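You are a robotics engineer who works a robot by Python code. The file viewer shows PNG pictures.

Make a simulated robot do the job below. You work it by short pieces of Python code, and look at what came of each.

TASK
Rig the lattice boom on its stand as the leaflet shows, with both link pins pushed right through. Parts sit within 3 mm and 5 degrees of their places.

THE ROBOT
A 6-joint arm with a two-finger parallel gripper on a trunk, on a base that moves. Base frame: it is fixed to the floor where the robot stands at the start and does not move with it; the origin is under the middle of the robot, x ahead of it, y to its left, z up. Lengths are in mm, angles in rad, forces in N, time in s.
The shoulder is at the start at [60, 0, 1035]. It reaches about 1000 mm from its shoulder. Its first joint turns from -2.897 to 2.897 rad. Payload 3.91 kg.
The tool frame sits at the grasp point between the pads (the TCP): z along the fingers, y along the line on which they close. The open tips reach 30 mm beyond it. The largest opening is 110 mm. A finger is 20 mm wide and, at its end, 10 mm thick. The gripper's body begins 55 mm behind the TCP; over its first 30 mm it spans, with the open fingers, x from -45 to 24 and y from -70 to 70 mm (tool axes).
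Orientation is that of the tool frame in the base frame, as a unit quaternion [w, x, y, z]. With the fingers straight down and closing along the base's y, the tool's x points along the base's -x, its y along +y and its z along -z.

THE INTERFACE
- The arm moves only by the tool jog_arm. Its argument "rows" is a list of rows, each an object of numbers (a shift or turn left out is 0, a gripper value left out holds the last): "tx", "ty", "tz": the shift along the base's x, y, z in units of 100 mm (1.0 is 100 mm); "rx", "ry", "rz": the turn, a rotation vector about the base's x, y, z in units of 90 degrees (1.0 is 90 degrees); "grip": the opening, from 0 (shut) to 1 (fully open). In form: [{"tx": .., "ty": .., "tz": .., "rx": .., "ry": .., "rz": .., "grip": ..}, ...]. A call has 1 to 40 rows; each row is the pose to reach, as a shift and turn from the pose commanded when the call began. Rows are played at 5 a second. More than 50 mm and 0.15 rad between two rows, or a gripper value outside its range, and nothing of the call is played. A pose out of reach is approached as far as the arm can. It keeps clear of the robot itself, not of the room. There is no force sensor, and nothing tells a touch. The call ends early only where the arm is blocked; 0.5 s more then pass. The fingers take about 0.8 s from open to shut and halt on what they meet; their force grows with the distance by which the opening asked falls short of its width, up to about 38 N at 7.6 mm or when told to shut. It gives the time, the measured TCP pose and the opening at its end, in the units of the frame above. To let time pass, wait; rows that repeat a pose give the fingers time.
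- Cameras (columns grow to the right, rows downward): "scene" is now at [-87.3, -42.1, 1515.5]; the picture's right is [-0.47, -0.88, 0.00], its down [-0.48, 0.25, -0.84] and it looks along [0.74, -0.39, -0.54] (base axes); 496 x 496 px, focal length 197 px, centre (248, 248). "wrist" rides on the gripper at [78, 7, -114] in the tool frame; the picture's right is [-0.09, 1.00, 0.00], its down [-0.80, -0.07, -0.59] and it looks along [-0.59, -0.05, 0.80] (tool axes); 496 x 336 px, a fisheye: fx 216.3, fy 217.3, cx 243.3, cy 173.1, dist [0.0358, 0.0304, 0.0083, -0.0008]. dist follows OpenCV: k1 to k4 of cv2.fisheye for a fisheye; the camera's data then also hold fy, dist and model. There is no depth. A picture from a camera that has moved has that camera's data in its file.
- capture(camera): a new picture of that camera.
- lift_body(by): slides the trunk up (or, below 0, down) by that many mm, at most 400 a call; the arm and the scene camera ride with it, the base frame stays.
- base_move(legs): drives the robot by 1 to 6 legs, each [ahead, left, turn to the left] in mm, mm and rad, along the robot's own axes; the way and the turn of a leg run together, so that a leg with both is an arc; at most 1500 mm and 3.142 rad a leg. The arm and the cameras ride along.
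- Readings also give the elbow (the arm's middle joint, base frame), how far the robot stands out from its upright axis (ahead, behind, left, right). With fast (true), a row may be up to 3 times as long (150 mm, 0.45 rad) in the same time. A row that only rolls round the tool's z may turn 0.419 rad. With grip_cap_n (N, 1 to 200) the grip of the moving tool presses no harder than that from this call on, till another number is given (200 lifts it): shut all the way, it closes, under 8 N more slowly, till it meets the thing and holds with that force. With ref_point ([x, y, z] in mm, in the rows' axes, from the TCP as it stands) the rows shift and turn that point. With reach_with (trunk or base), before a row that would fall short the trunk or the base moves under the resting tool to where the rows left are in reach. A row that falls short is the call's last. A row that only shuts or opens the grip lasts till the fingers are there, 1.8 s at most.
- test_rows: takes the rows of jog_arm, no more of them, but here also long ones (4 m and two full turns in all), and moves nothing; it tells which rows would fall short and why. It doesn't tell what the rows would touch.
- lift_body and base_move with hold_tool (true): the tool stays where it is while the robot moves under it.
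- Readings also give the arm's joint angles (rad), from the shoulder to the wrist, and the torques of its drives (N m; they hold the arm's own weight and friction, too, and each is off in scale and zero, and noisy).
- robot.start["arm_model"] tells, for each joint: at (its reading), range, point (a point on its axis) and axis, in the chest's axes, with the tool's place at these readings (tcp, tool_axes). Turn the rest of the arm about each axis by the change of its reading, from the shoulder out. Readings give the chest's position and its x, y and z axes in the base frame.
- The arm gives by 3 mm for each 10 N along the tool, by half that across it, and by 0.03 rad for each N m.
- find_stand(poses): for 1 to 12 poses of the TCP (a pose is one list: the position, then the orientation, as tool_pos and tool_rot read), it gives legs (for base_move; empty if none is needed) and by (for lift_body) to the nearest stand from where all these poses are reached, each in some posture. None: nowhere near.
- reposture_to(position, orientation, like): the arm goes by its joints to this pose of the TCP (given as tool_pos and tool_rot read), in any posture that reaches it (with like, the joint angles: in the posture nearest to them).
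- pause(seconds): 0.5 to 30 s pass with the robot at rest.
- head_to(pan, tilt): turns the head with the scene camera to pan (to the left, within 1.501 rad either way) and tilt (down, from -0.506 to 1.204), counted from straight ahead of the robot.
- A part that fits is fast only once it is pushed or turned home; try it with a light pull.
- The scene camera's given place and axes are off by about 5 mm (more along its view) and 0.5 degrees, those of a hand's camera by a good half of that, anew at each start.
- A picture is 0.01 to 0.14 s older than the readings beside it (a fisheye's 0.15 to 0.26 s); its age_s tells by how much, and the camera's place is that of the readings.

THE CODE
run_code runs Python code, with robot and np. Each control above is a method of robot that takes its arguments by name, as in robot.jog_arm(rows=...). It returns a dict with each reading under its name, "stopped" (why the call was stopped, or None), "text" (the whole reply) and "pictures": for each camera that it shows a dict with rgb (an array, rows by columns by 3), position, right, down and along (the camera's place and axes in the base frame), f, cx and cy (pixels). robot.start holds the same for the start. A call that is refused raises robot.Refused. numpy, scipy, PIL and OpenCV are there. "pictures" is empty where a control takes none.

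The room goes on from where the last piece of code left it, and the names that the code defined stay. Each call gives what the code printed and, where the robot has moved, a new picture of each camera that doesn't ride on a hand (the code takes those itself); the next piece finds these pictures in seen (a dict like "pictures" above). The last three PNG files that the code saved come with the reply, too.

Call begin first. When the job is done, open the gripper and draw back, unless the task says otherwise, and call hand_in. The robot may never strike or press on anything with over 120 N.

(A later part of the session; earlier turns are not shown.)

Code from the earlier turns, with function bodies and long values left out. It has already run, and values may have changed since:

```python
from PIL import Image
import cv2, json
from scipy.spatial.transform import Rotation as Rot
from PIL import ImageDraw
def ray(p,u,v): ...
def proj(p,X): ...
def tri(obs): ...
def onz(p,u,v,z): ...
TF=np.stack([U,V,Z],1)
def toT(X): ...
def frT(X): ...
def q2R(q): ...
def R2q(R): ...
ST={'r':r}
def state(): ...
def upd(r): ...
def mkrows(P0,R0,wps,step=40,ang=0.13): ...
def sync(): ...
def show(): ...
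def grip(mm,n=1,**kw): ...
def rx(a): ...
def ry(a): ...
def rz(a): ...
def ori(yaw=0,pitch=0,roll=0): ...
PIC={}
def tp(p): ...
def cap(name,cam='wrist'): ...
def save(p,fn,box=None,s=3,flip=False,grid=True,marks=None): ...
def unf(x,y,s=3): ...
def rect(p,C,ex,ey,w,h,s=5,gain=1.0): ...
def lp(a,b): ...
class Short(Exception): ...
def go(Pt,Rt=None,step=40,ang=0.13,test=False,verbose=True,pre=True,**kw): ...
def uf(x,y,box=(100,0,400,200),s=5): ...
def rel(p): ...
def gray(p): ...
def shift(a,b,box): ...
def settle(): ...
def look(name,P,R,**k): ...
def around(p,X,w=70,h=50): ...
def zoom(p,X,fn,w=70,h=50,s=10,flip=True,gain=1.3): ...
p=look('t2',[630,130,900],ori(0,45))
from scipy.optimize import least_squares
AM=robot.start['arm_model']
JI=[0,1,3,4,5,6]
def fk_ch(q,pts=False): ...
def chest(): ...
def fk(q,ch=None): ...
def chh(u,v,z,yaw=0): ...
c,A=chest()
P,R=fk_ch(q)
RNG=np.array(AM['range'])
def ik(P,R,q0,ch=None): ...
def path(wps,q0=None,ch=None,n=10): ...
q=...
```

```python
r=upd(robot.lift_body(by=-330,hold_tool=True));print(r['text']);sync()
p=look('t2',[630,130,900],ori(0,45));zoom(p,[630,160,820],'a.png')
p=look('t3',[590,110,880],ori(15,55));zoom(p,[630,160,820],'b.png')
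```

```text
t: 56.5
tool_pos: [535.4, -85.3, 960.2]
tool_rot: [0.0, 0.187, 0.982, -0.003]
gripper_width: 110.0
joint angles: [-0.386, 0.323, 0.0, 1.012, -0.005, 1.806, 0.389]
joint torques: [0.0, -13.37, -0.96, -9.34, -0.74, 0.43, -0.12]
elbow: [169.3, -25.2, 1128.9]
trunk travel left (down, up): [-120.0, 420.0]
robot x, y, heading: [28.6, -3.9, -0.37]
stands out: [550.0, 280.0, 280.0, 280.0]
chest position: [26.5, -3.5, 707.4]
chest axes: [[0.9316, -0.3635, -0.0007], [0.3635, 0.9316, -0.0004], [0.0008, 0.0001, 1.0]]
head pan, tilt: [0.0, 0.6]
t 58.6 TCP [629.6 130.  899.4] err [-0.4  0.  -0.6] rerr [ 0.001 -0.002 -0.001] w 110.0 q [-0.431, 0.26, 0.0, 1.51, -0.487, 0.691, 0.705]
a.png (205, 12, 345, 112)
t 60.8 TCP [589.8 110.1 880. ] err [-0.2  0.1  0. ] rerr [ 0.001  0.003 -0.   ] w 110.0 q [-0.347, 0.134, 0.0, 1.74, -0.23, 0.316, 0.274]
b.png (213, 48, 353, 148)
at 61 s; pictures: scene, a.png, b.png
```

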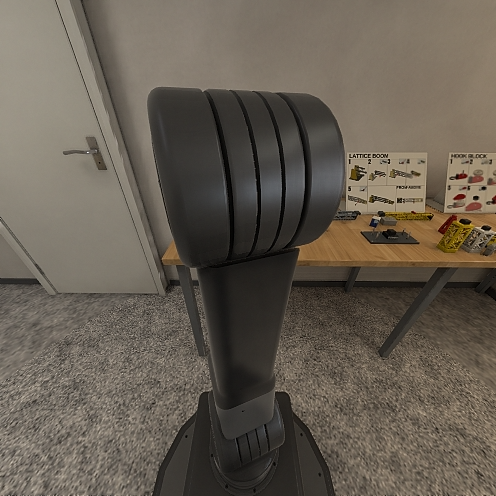

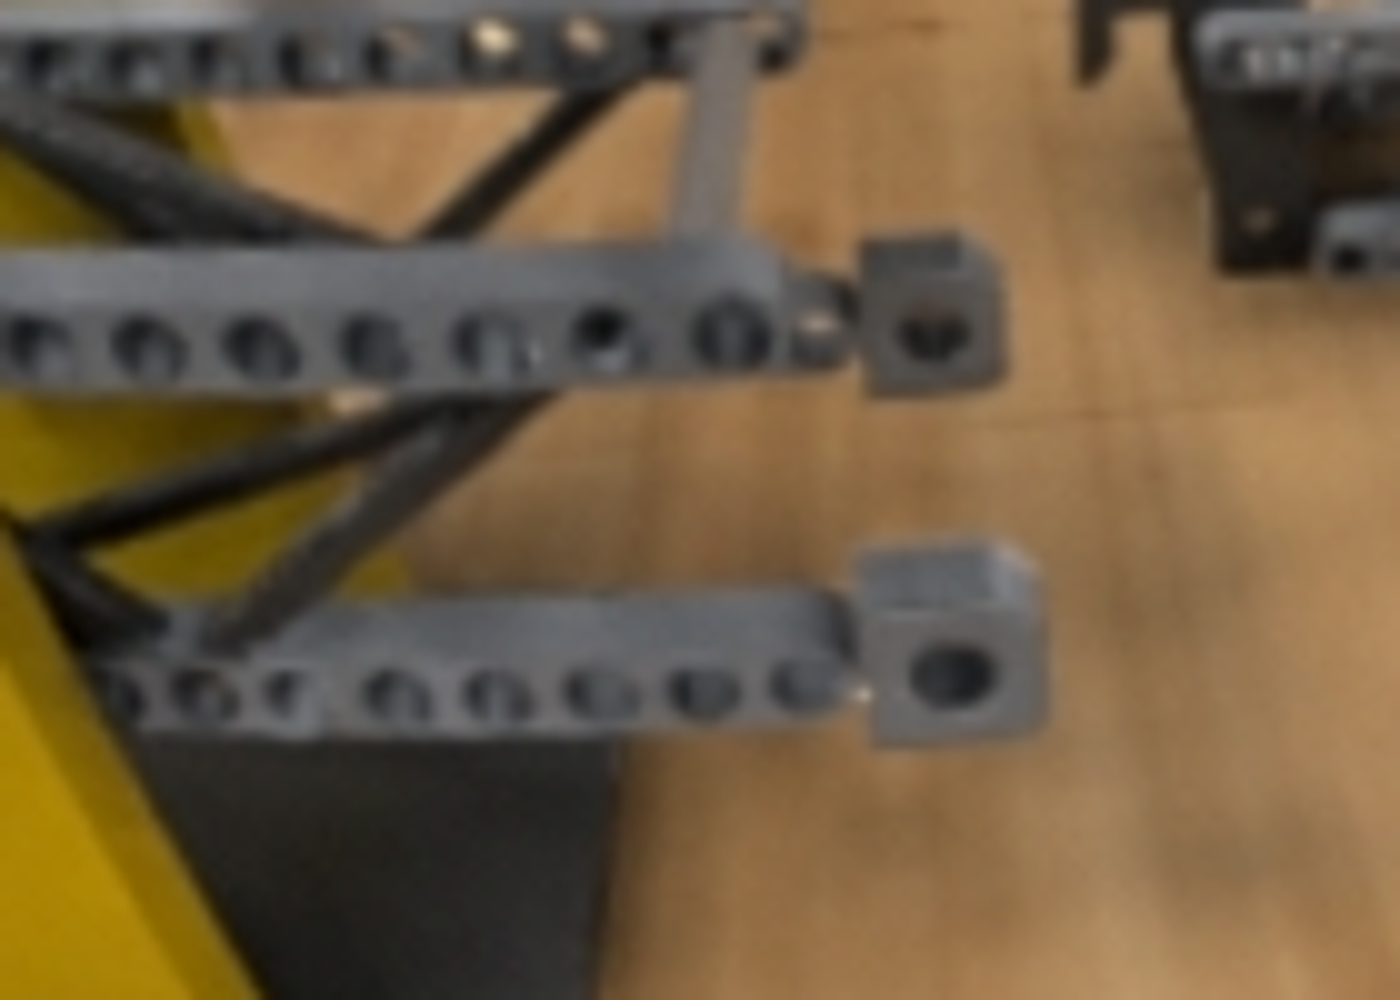

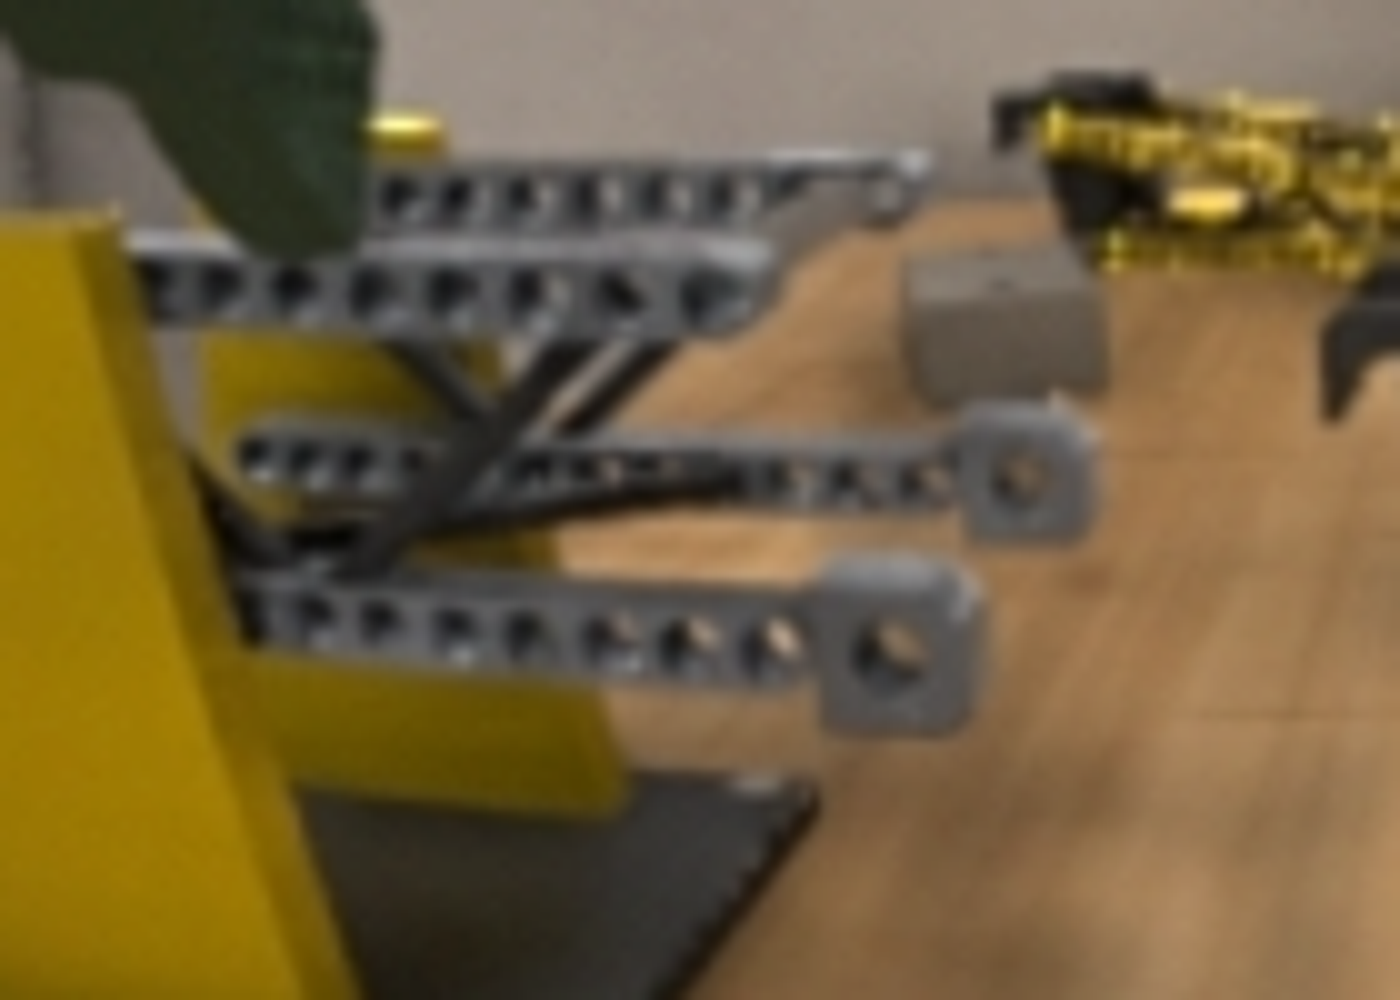

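```python
go([640,90,900],ori(0,45))
p=look('m0',[735,105,825],ori(0,45));zoom(p,[755,110,775],'a.png')
p=look('m1',[735,-30,825],ori(0,45));zoom(p,[755,-30,775],'b.png')
go([760,30,880],ori(0,20))
p=look('m2',[820,95,850],ori(0,-8));zoom(p,[780,95,785],'c.png')
```

```text
t 62.4 TCP [642.   90.6 900.7] err [2.  0.6 0.7] rerr [ 0.001 -0.002 -0.003] w 110.0 q [-0.339, 0.262, 0.0, 1.491, -0.394, 0.668, 0.567]
t 63.6 TCP [737.2 105.  824.1] err [ 2.2 -0.  -0.9] rerr [ 0.004  0.003 -0.001] w 110.0 q [-0.302, 0.532, 0.0, 1.349, -0.424, 0.541, 0.593]
a.png (176, 57, 316, 157)
t 65.3 TCP [736.4 -29.4 823.8] err [ 1.4  0.6 -1.2] rerr [ 0.001 -0.     0.002] w 110.0 q [-0.051, 0.508, 0.0, 1.328, -0.073, 0.518, 0.105]
b.png (170, 60, 310, 160)
t 67.0 TCP [760.3  30.6 879.2] err [ 0.3  0.6 -0.8] rerr [ 0.002 -0.001 -0.002] w 110.0 q [-0.141, 0.695, 0.0, 0.735, -0.052, 1.365, 0.152]
Traceback (most recent call last):
  File "code23", line 6, in <module>
    p=look('m2',[820,95,850],ori(0,-8));zoom(p,[780,95,785],'c.png')
  File "code19", line 4, in look
    go(P,R,**k);settle();return cap(name)
    ~~^^^^^^^^^
  File "code12", line 13, in go
    if 'every row is in reach' not in t['text']: raise Short(t['text'])
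                                                 ^^^^^^^^^^^^^^^^^^^^^^
Short: would fall short: row 3, 4 (row 3: joint 3, 5 at its end (1 is at the shoulder); short by 12.0 mm and 0.07 rad; the last pose is in reach with the trunk moved by 150.0 mm; with reach_with the robot looks for a place from which the rows are in reach)
at 67 s; pictures: scene, a.png, b.png
```

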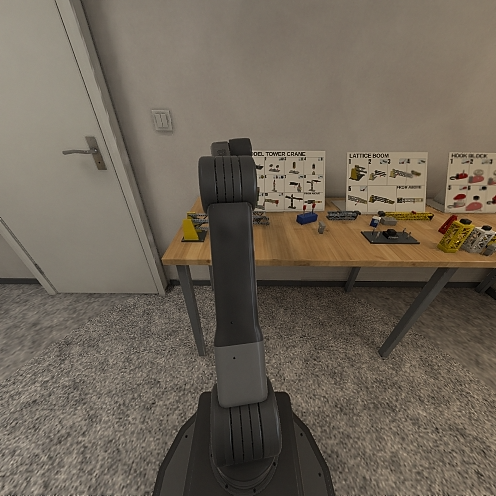

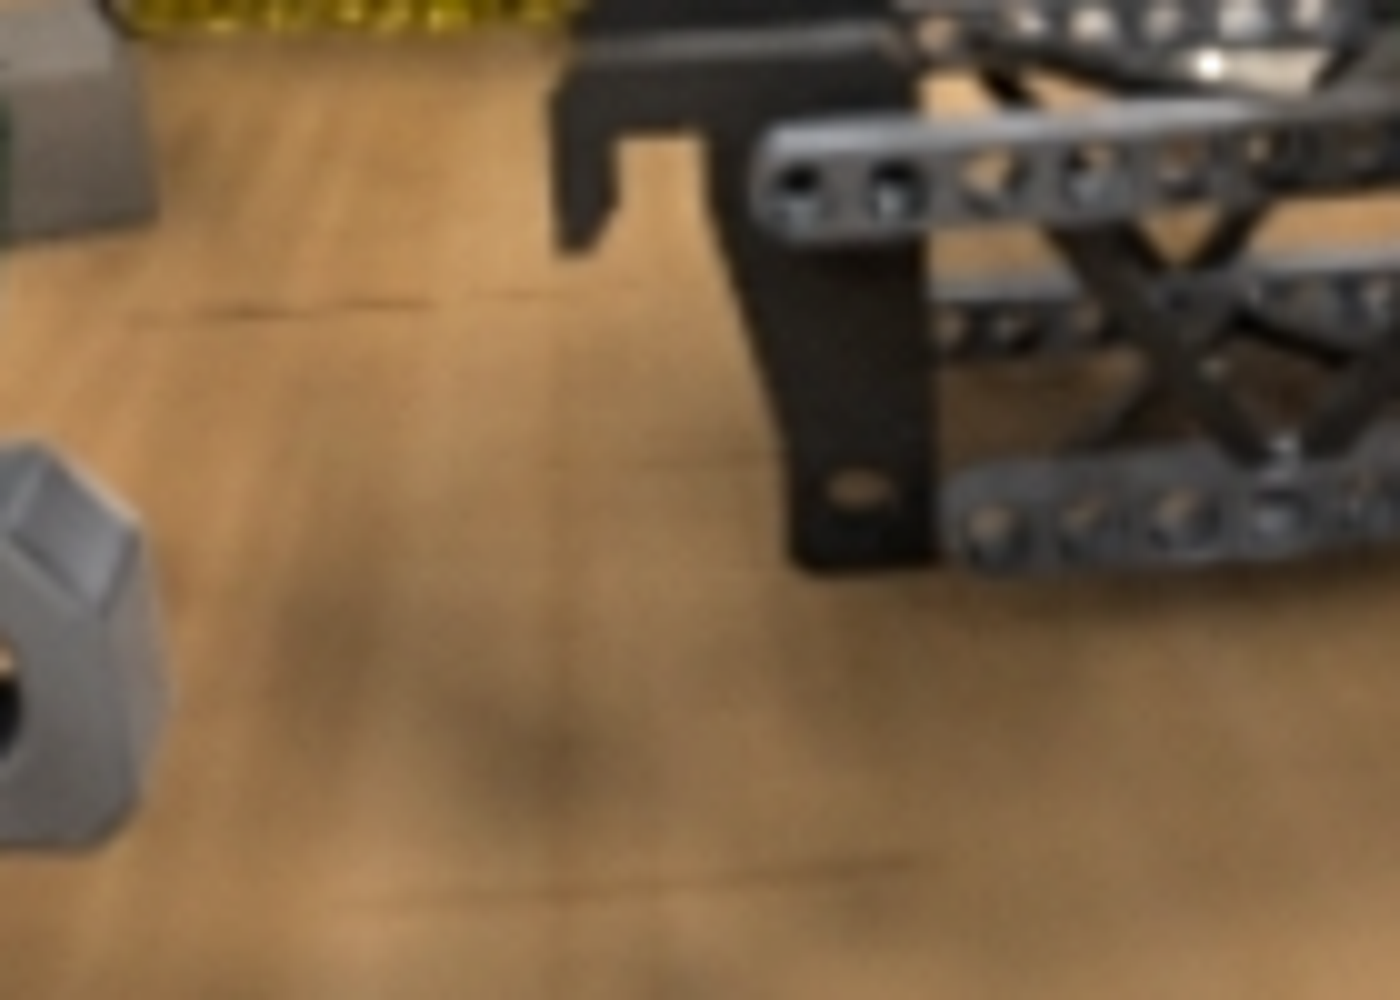

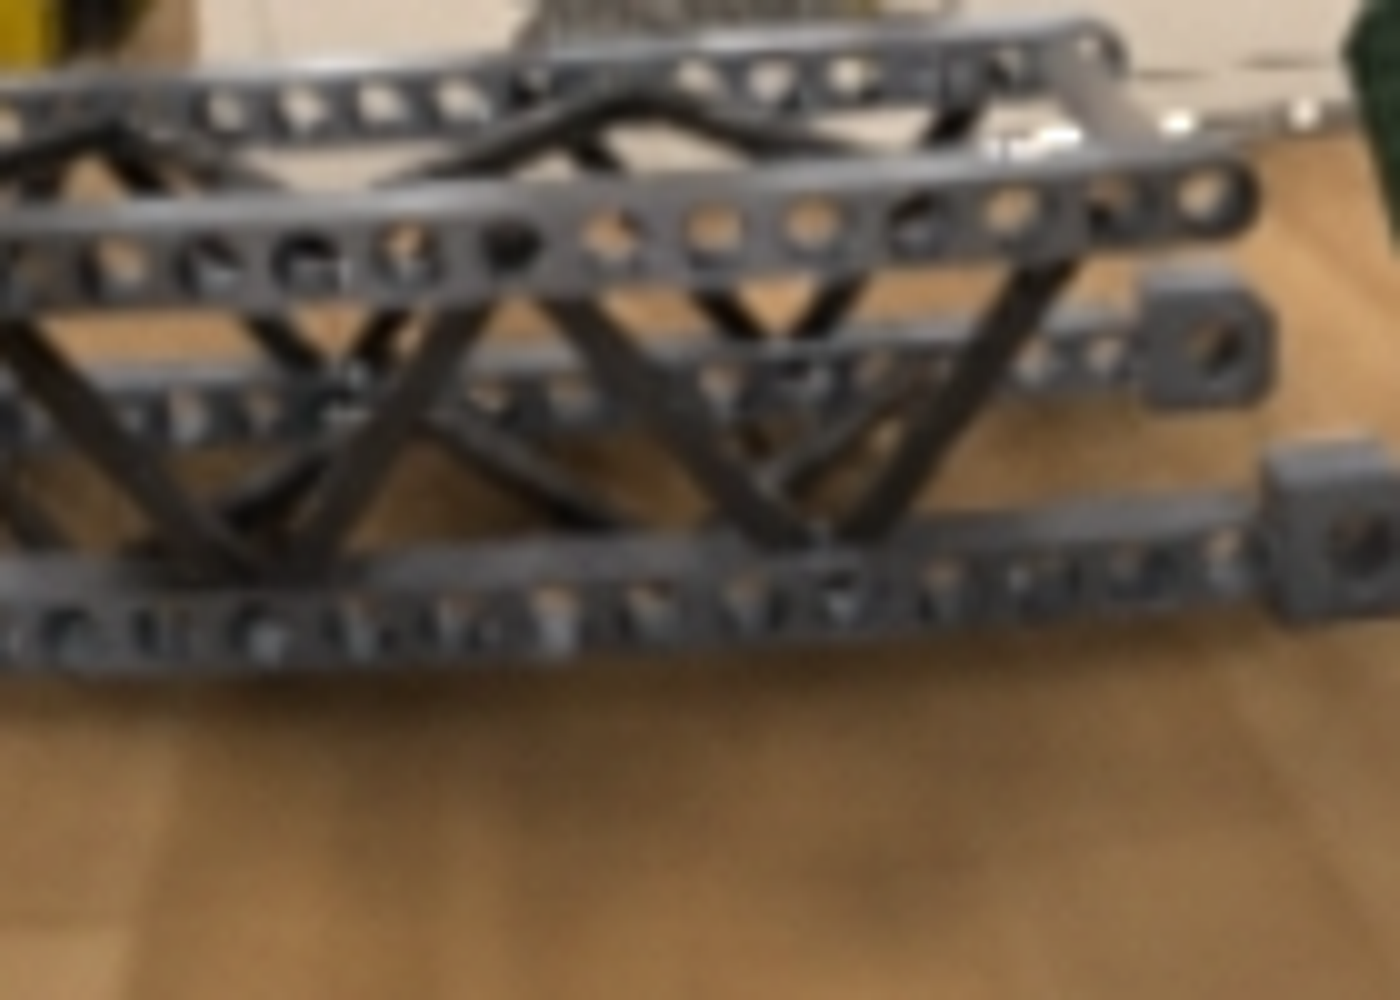

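```python
go([700,30,930],ori(0,10))
r=upd(robot.lift_body(by=200,hold_tool=True));sync()
r=upd(robot.base_move(legs=[[120,0,0]],hold_tool=True));sync();show();print(chest())
p=look('m2',[820,95,850],ori(0,-8));zoom(p,[780,95,785],'a.png')
p=look('m3',[820,-30,850],ori(0,-8));zoom(p,[780,-30,785],'b.png')
p=look('t4',[680,150,900],ori(0,-8));zoom(p,[648,150,825],'c.png')
```

```text
t 67.8 TCP [700.1  30.3 930.1] err [0.1 0.3 0.1] rerr [-0.002 -0.007 -0.002] w 110.0 q [-0.148, 0.632, 0.0, 0.67, -0.03, 1.66, 0.15]
t 74.2 TCP [701.9  31.7 929.8] err [0. 0. 0.] rerr [0. 0. 0.] w 110.0 q [-0.187, 0.442, 0.0, 1.52, -0.044, 1.004, 0.215]
(array([147.741,   8.097, 902.9  ]), array([[ 1.   , -0.006,  0.001],
       [ 0.006,  1.   ,  0.   ],
       [-0.001, -0.   ,  1.   ]]))
t 76.0 TCP [819.   92.2 850. ] err [-1.  -2.8  0. ] rerr [-0.005  0.004 -0.003] w 110.0 q [-0.227, 0.918, 0.0, 0.934, 0.03, 1.428, 0.23]
a.png (175, 41, 315, 141)
t 78.2 TCP [818.  -32.5 851.1] err [-2.  -2.5  1.1] rerr [-0.005  0.004 -0.003] w 110.0 q [-0.035, 0.908, 0.0, 0.956, 0.003, 1.419, 0.044]
b.png (173, 41, 313, 141)
t 80.5 TCP [677.4 149.7 901.4] err [-2.6 -0.3  1.4] rerr [-0.002  0.    -0.001] w 110.0 q [-0.394, 0.597, 0.0, 1.351, 0.056, 1.321, 0.386]
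c.png (172, 48, 312, 148)
at 81 s; pictures: scene, a.png, b.png, c.png
```

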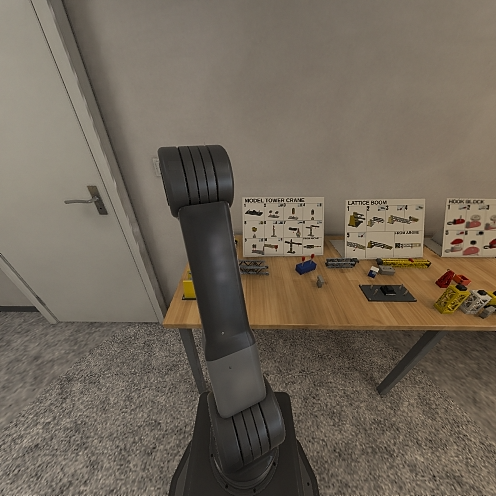

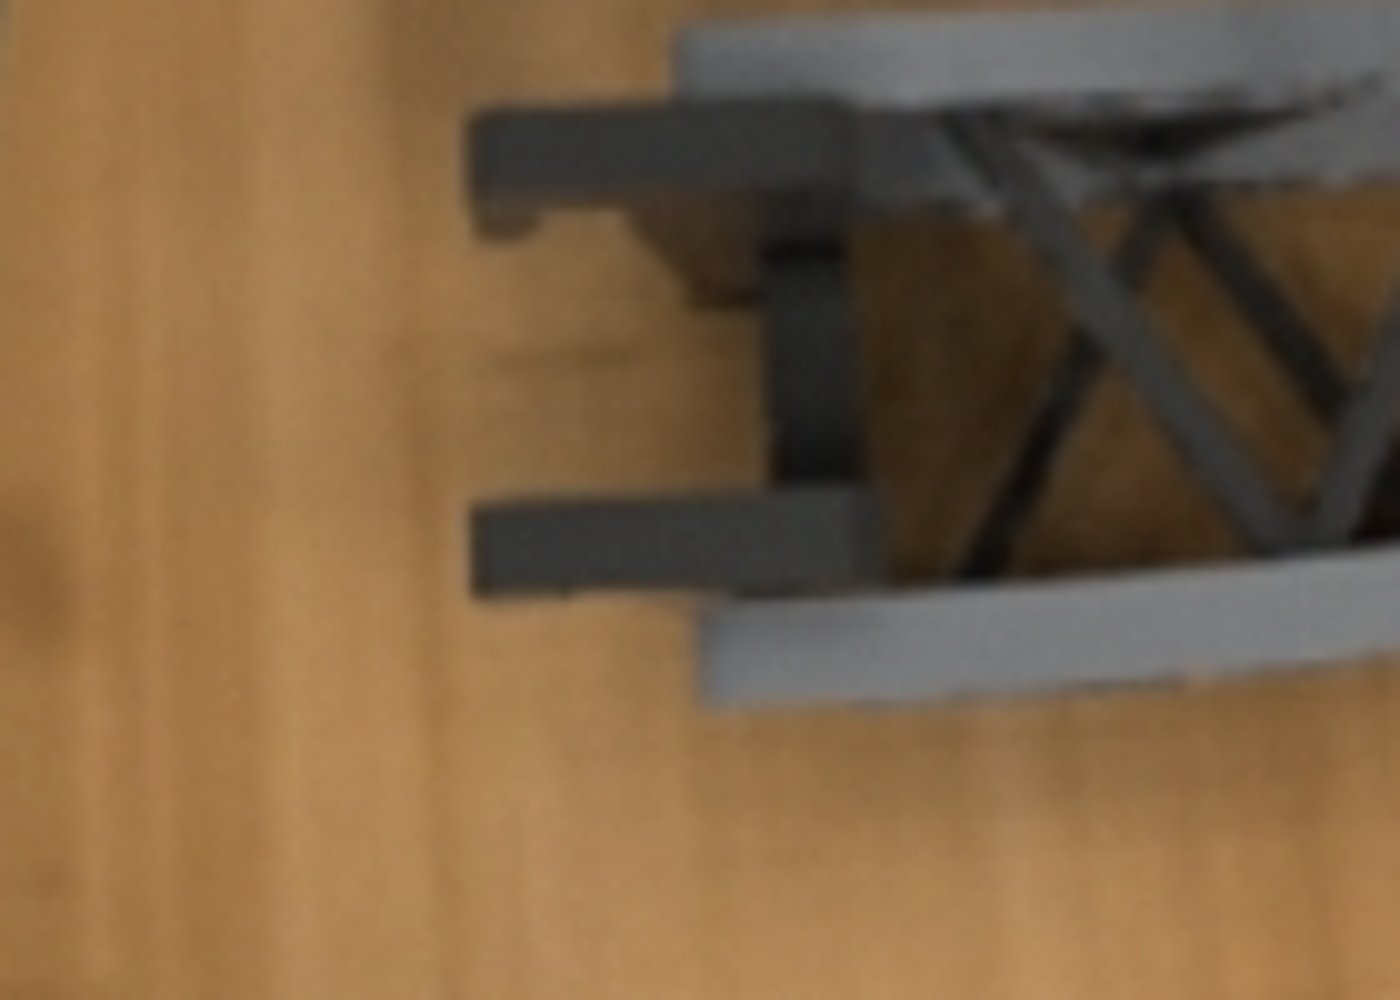

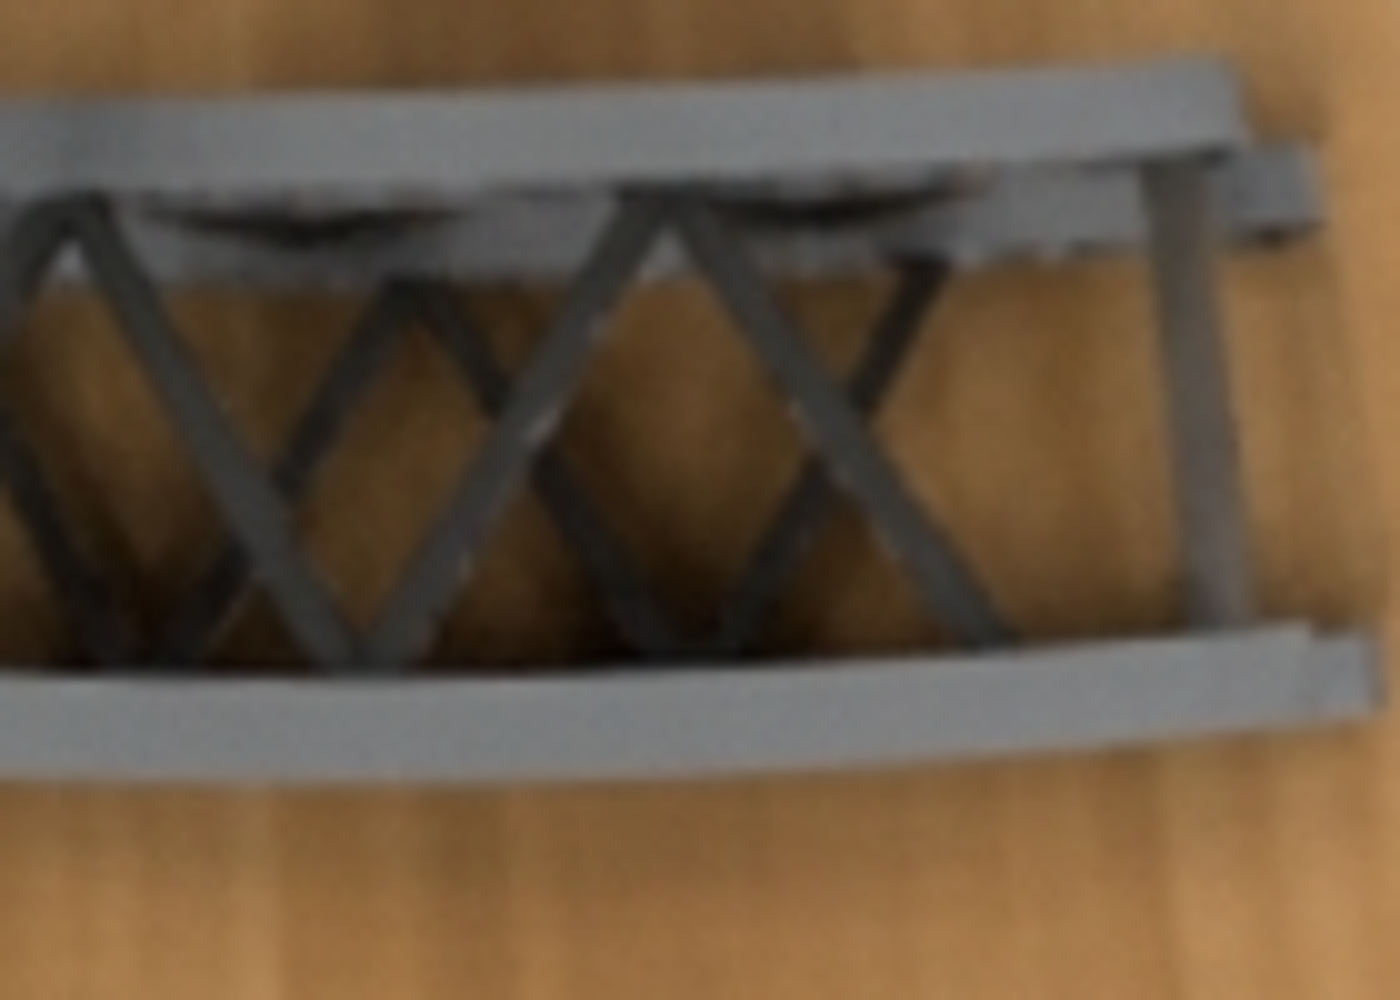

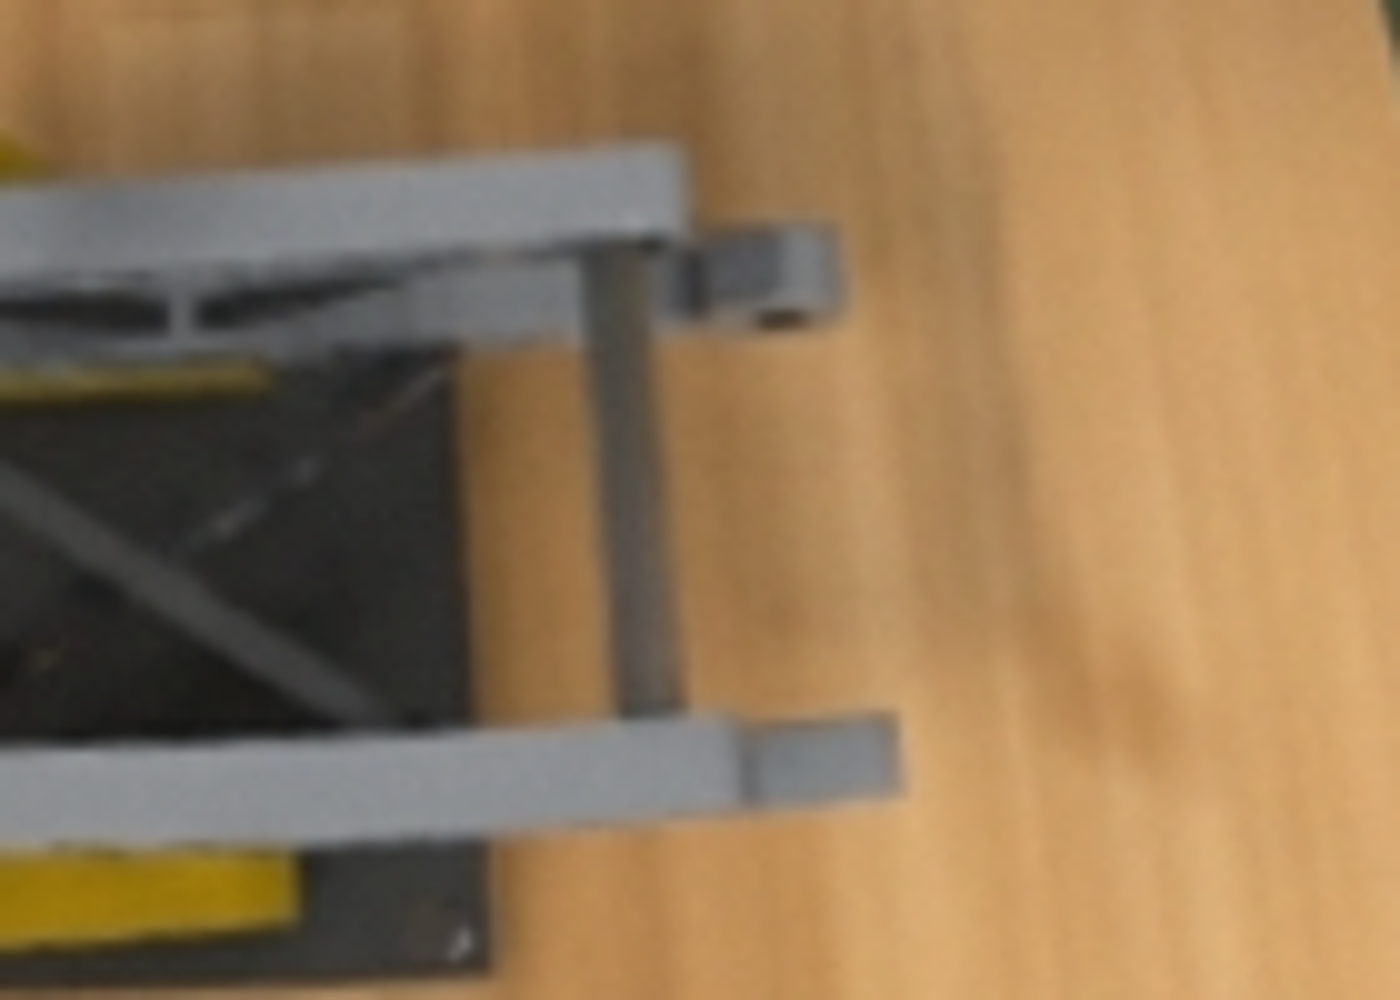

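```python
def aim(X,R,d=(35,0,75)):
    return np.array(X,float)-R@np.array(d,float)
Xs=[648,170,825]
go([660,150,930],ori(0,0))
ims=[]
for n,R in [('t5',ori(-50,15)),('t6',ori(-90,0)),('t7',ori(-45,-10)),('t8',ori(45,25)),('t9',ori(90,25)),('t10',ori(90,-10)),('t11',ori(135,5)),('t12',ori(175,-15)),('t13',ori(0,40,-175))]:
    P=aim(Xs,R,(25,0,90));P[2]=max(P[2],905)
    try:
        p=look(n,P,R)
    except Short as e:
        print(n,e);continue
    ims.append(cv2.resize(p['rgb'][:200,100:400][::-1,::-1],None,fx=1.6,fy=1.6,interpolation=cv2.INTER_CUBIC))
while len(ims)%3: ims.append(ims[0]*0)
Image.fromarray(np.vstack([np.hstack(ims[i:i+3]) for i in range(0,len(ims),3)])).save('a.png')
```

```text
t 81.8 TCP [658.9 149.  930.3] err [-1.1 -1.   0.3] rerr [ 0.001  0.004 -0.002] w 110.0 q [-0.435, 0.468, 0.0, 1.459, 0.002, 1.215, 0.442]
t 83.6 TCP [647.2 169.1 919.3] err [-1.4 -0.3  0.9] rerr [ 0.003 -0.002 -0.006] w 110.0 q [-0.592, 0.452, 0.0, 1.597, -0.293, 1.082, 1.614]
t 85.7 TCP [646.3 145.8 916.4] err [-1.7  0.8  1.4] rerr [ 0.006  0.001 -0.002] w 110.0 q [-0.435, 0.459, 0.0, 1.522, 0.005, 1.161, 2.012]
t 88.1 TCP [674.5 141.2 909.7] err [-2.  -0.3  0.4] rerr [-0.001  0.005  0.001] w 110.0 q [-0.335, 0.557, 0.0, 1.368, 0.164, 1.297, 1.077]
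t 91.5 TCP [634.7 157.9 916.6] err [-2.4 -1.2 -0.5] rerr [-0.004  0.003  0.   ] w 110.0 q [-0.401, 0.311, 0.0, 1.738, 0.241, 0.703, -0.532]
t 93.9 TCP [645.8 154.4 916.5] err [-2.2 -0.2 -0.6] rerr [-0.001  0.001  0.002] w 110.0 q [-0.262, 0.436, 0.0, 1.524, 0.473, 1.108, -1.504]
t 96.3 TCP [647.  210.2 910.2] err [-1.  -0.   0.9] rerr [ 0.002 -0.001 -0.002] w 110.0 q [-0.618, 0.55, 0.0, 1.442, -0.148, 1.253, -0.892]
t 98.7 TCP [633.8 181.5 916.1] err [-2.2 -0.6 -0.7] rerr [ 0.002 -0.001 -0.001] w 110.0 q [-0.483, 0.473, 0.0, 1.482, 0.089, 1.213, -1.901]
t 101.0 TCP [598.8 172.3 905.4] err [-1.9 -1.9 -0.1] rerr [ 0.003  0.    -0.005] w 110.0 q [-0.625, 0.323, 0.0, 1.813, -0.232, 0.819, -2.276]
t 103.3 TCP [568.9 172.  905.4] err [-2.2 -0.2  0.4] rerr [0.003 0.004 0.001] w 110.0 q [-0.66, 0.222, 0.0, 2.236, -1.337, 0.419, -1.194]
at 104 s; pictures: scene, a.png
```

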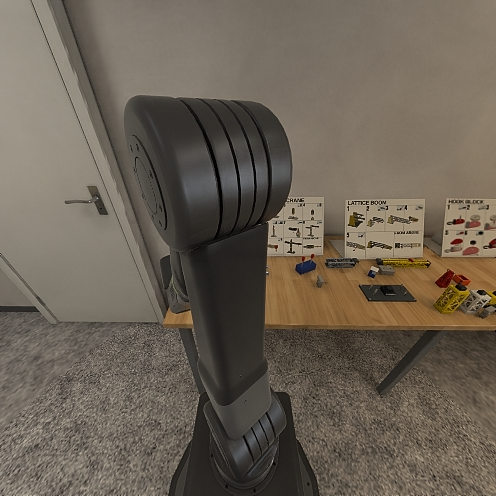

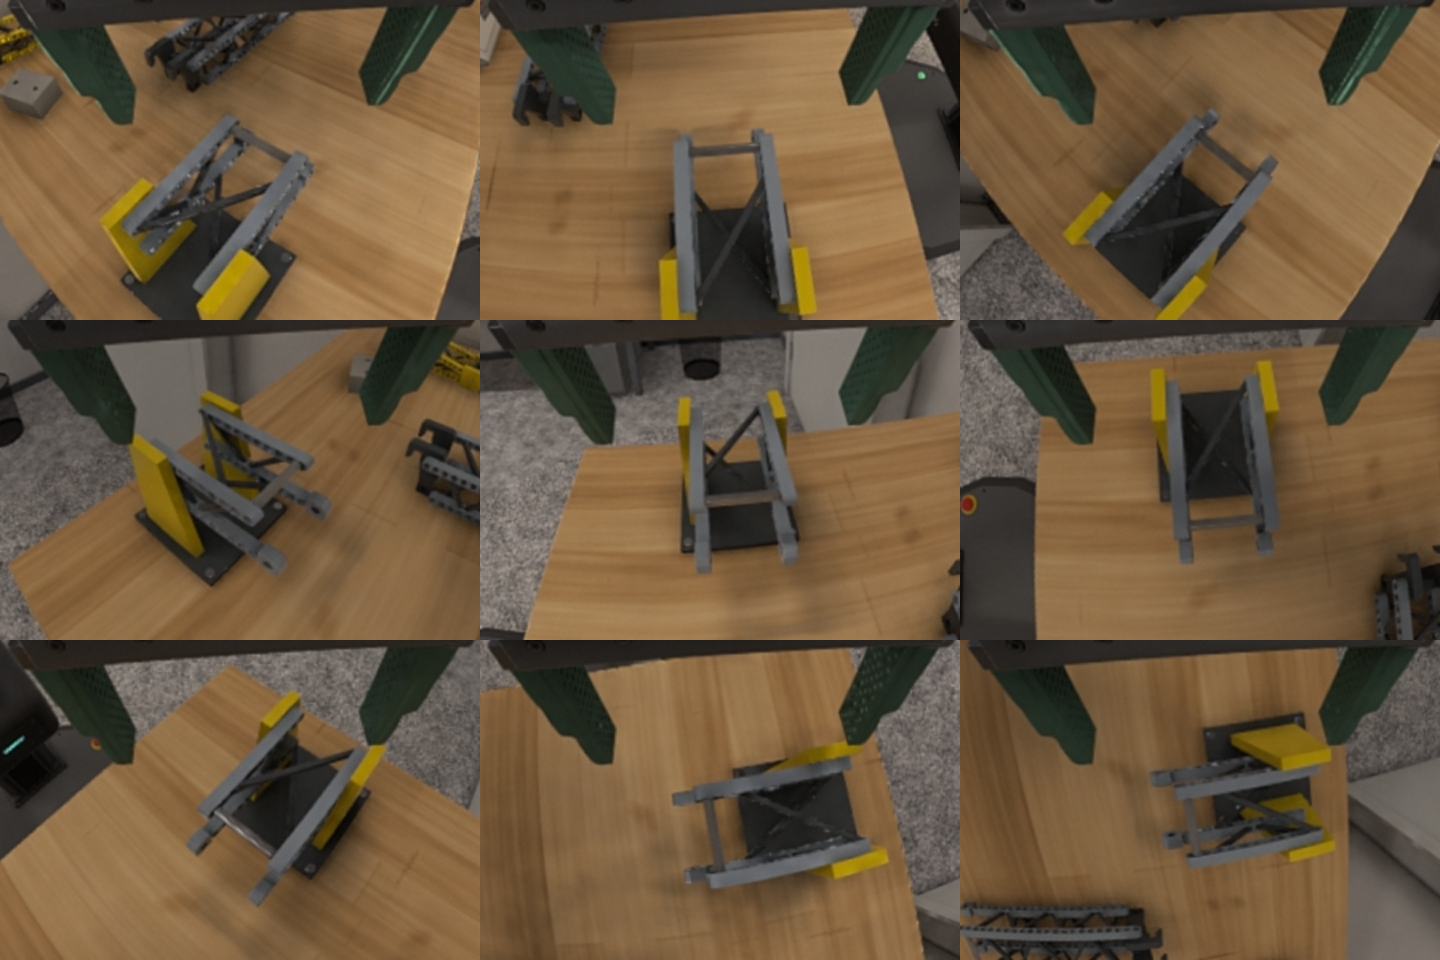

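```python
def ortho(p,C,ex,ey,w,h,s=8,gain=1.3,g=10,lab=None):
    C=np.array(C,float);ex=np.array(ex,float);ey=np.array(ey,float)
    im=Image.fromarray(rect(p,C,ex,ey,w,h,s,gain));d=ImageDraw.Draw(im,'RGBA')
    cx=C@ex if lab is None else lab[0];cy=C@ey if lab is None else lab[1]
    if g:
        for a in np.arange(np.ceil((cx-w/2)/g)*g,cx+w/2,g):
            x=(a-cx+w/2)*s;d.line([x,0,x,h*s],fill=(0,255,255,70));d.text((x+2,2),'%d'%a,fill=(0,255,255,255))
        for a in np.arange(np.ceil((cy-h/2)/g)*g,cy+h/2,g):
            y=(a-cy+h/2)*s;d.line([0,y,w*s,y],fill=(0,255,255,70));d.text((2,y+2),'%d'%a,fill=(0,255,255,255))
    return np.array(im)
def sv(a,fn): Image.fromarray(a).save(fn)
sv(ortho(PIC['t3'],[620,195,805],[0,-1,0],[0,0,-1],160,110),'a.png')
sv(ortho(PIC['t0'],[648,195,840],[0,-1,0],[-1,0,0],160,110),'b.png')
sv(ortho(PIC['m0'],[762,85,775],[0,-1,0],[0,0,-1],100,70,12),'c.png')
```

```text
at 104 s; pictures: a.png, b.png, c.png
```

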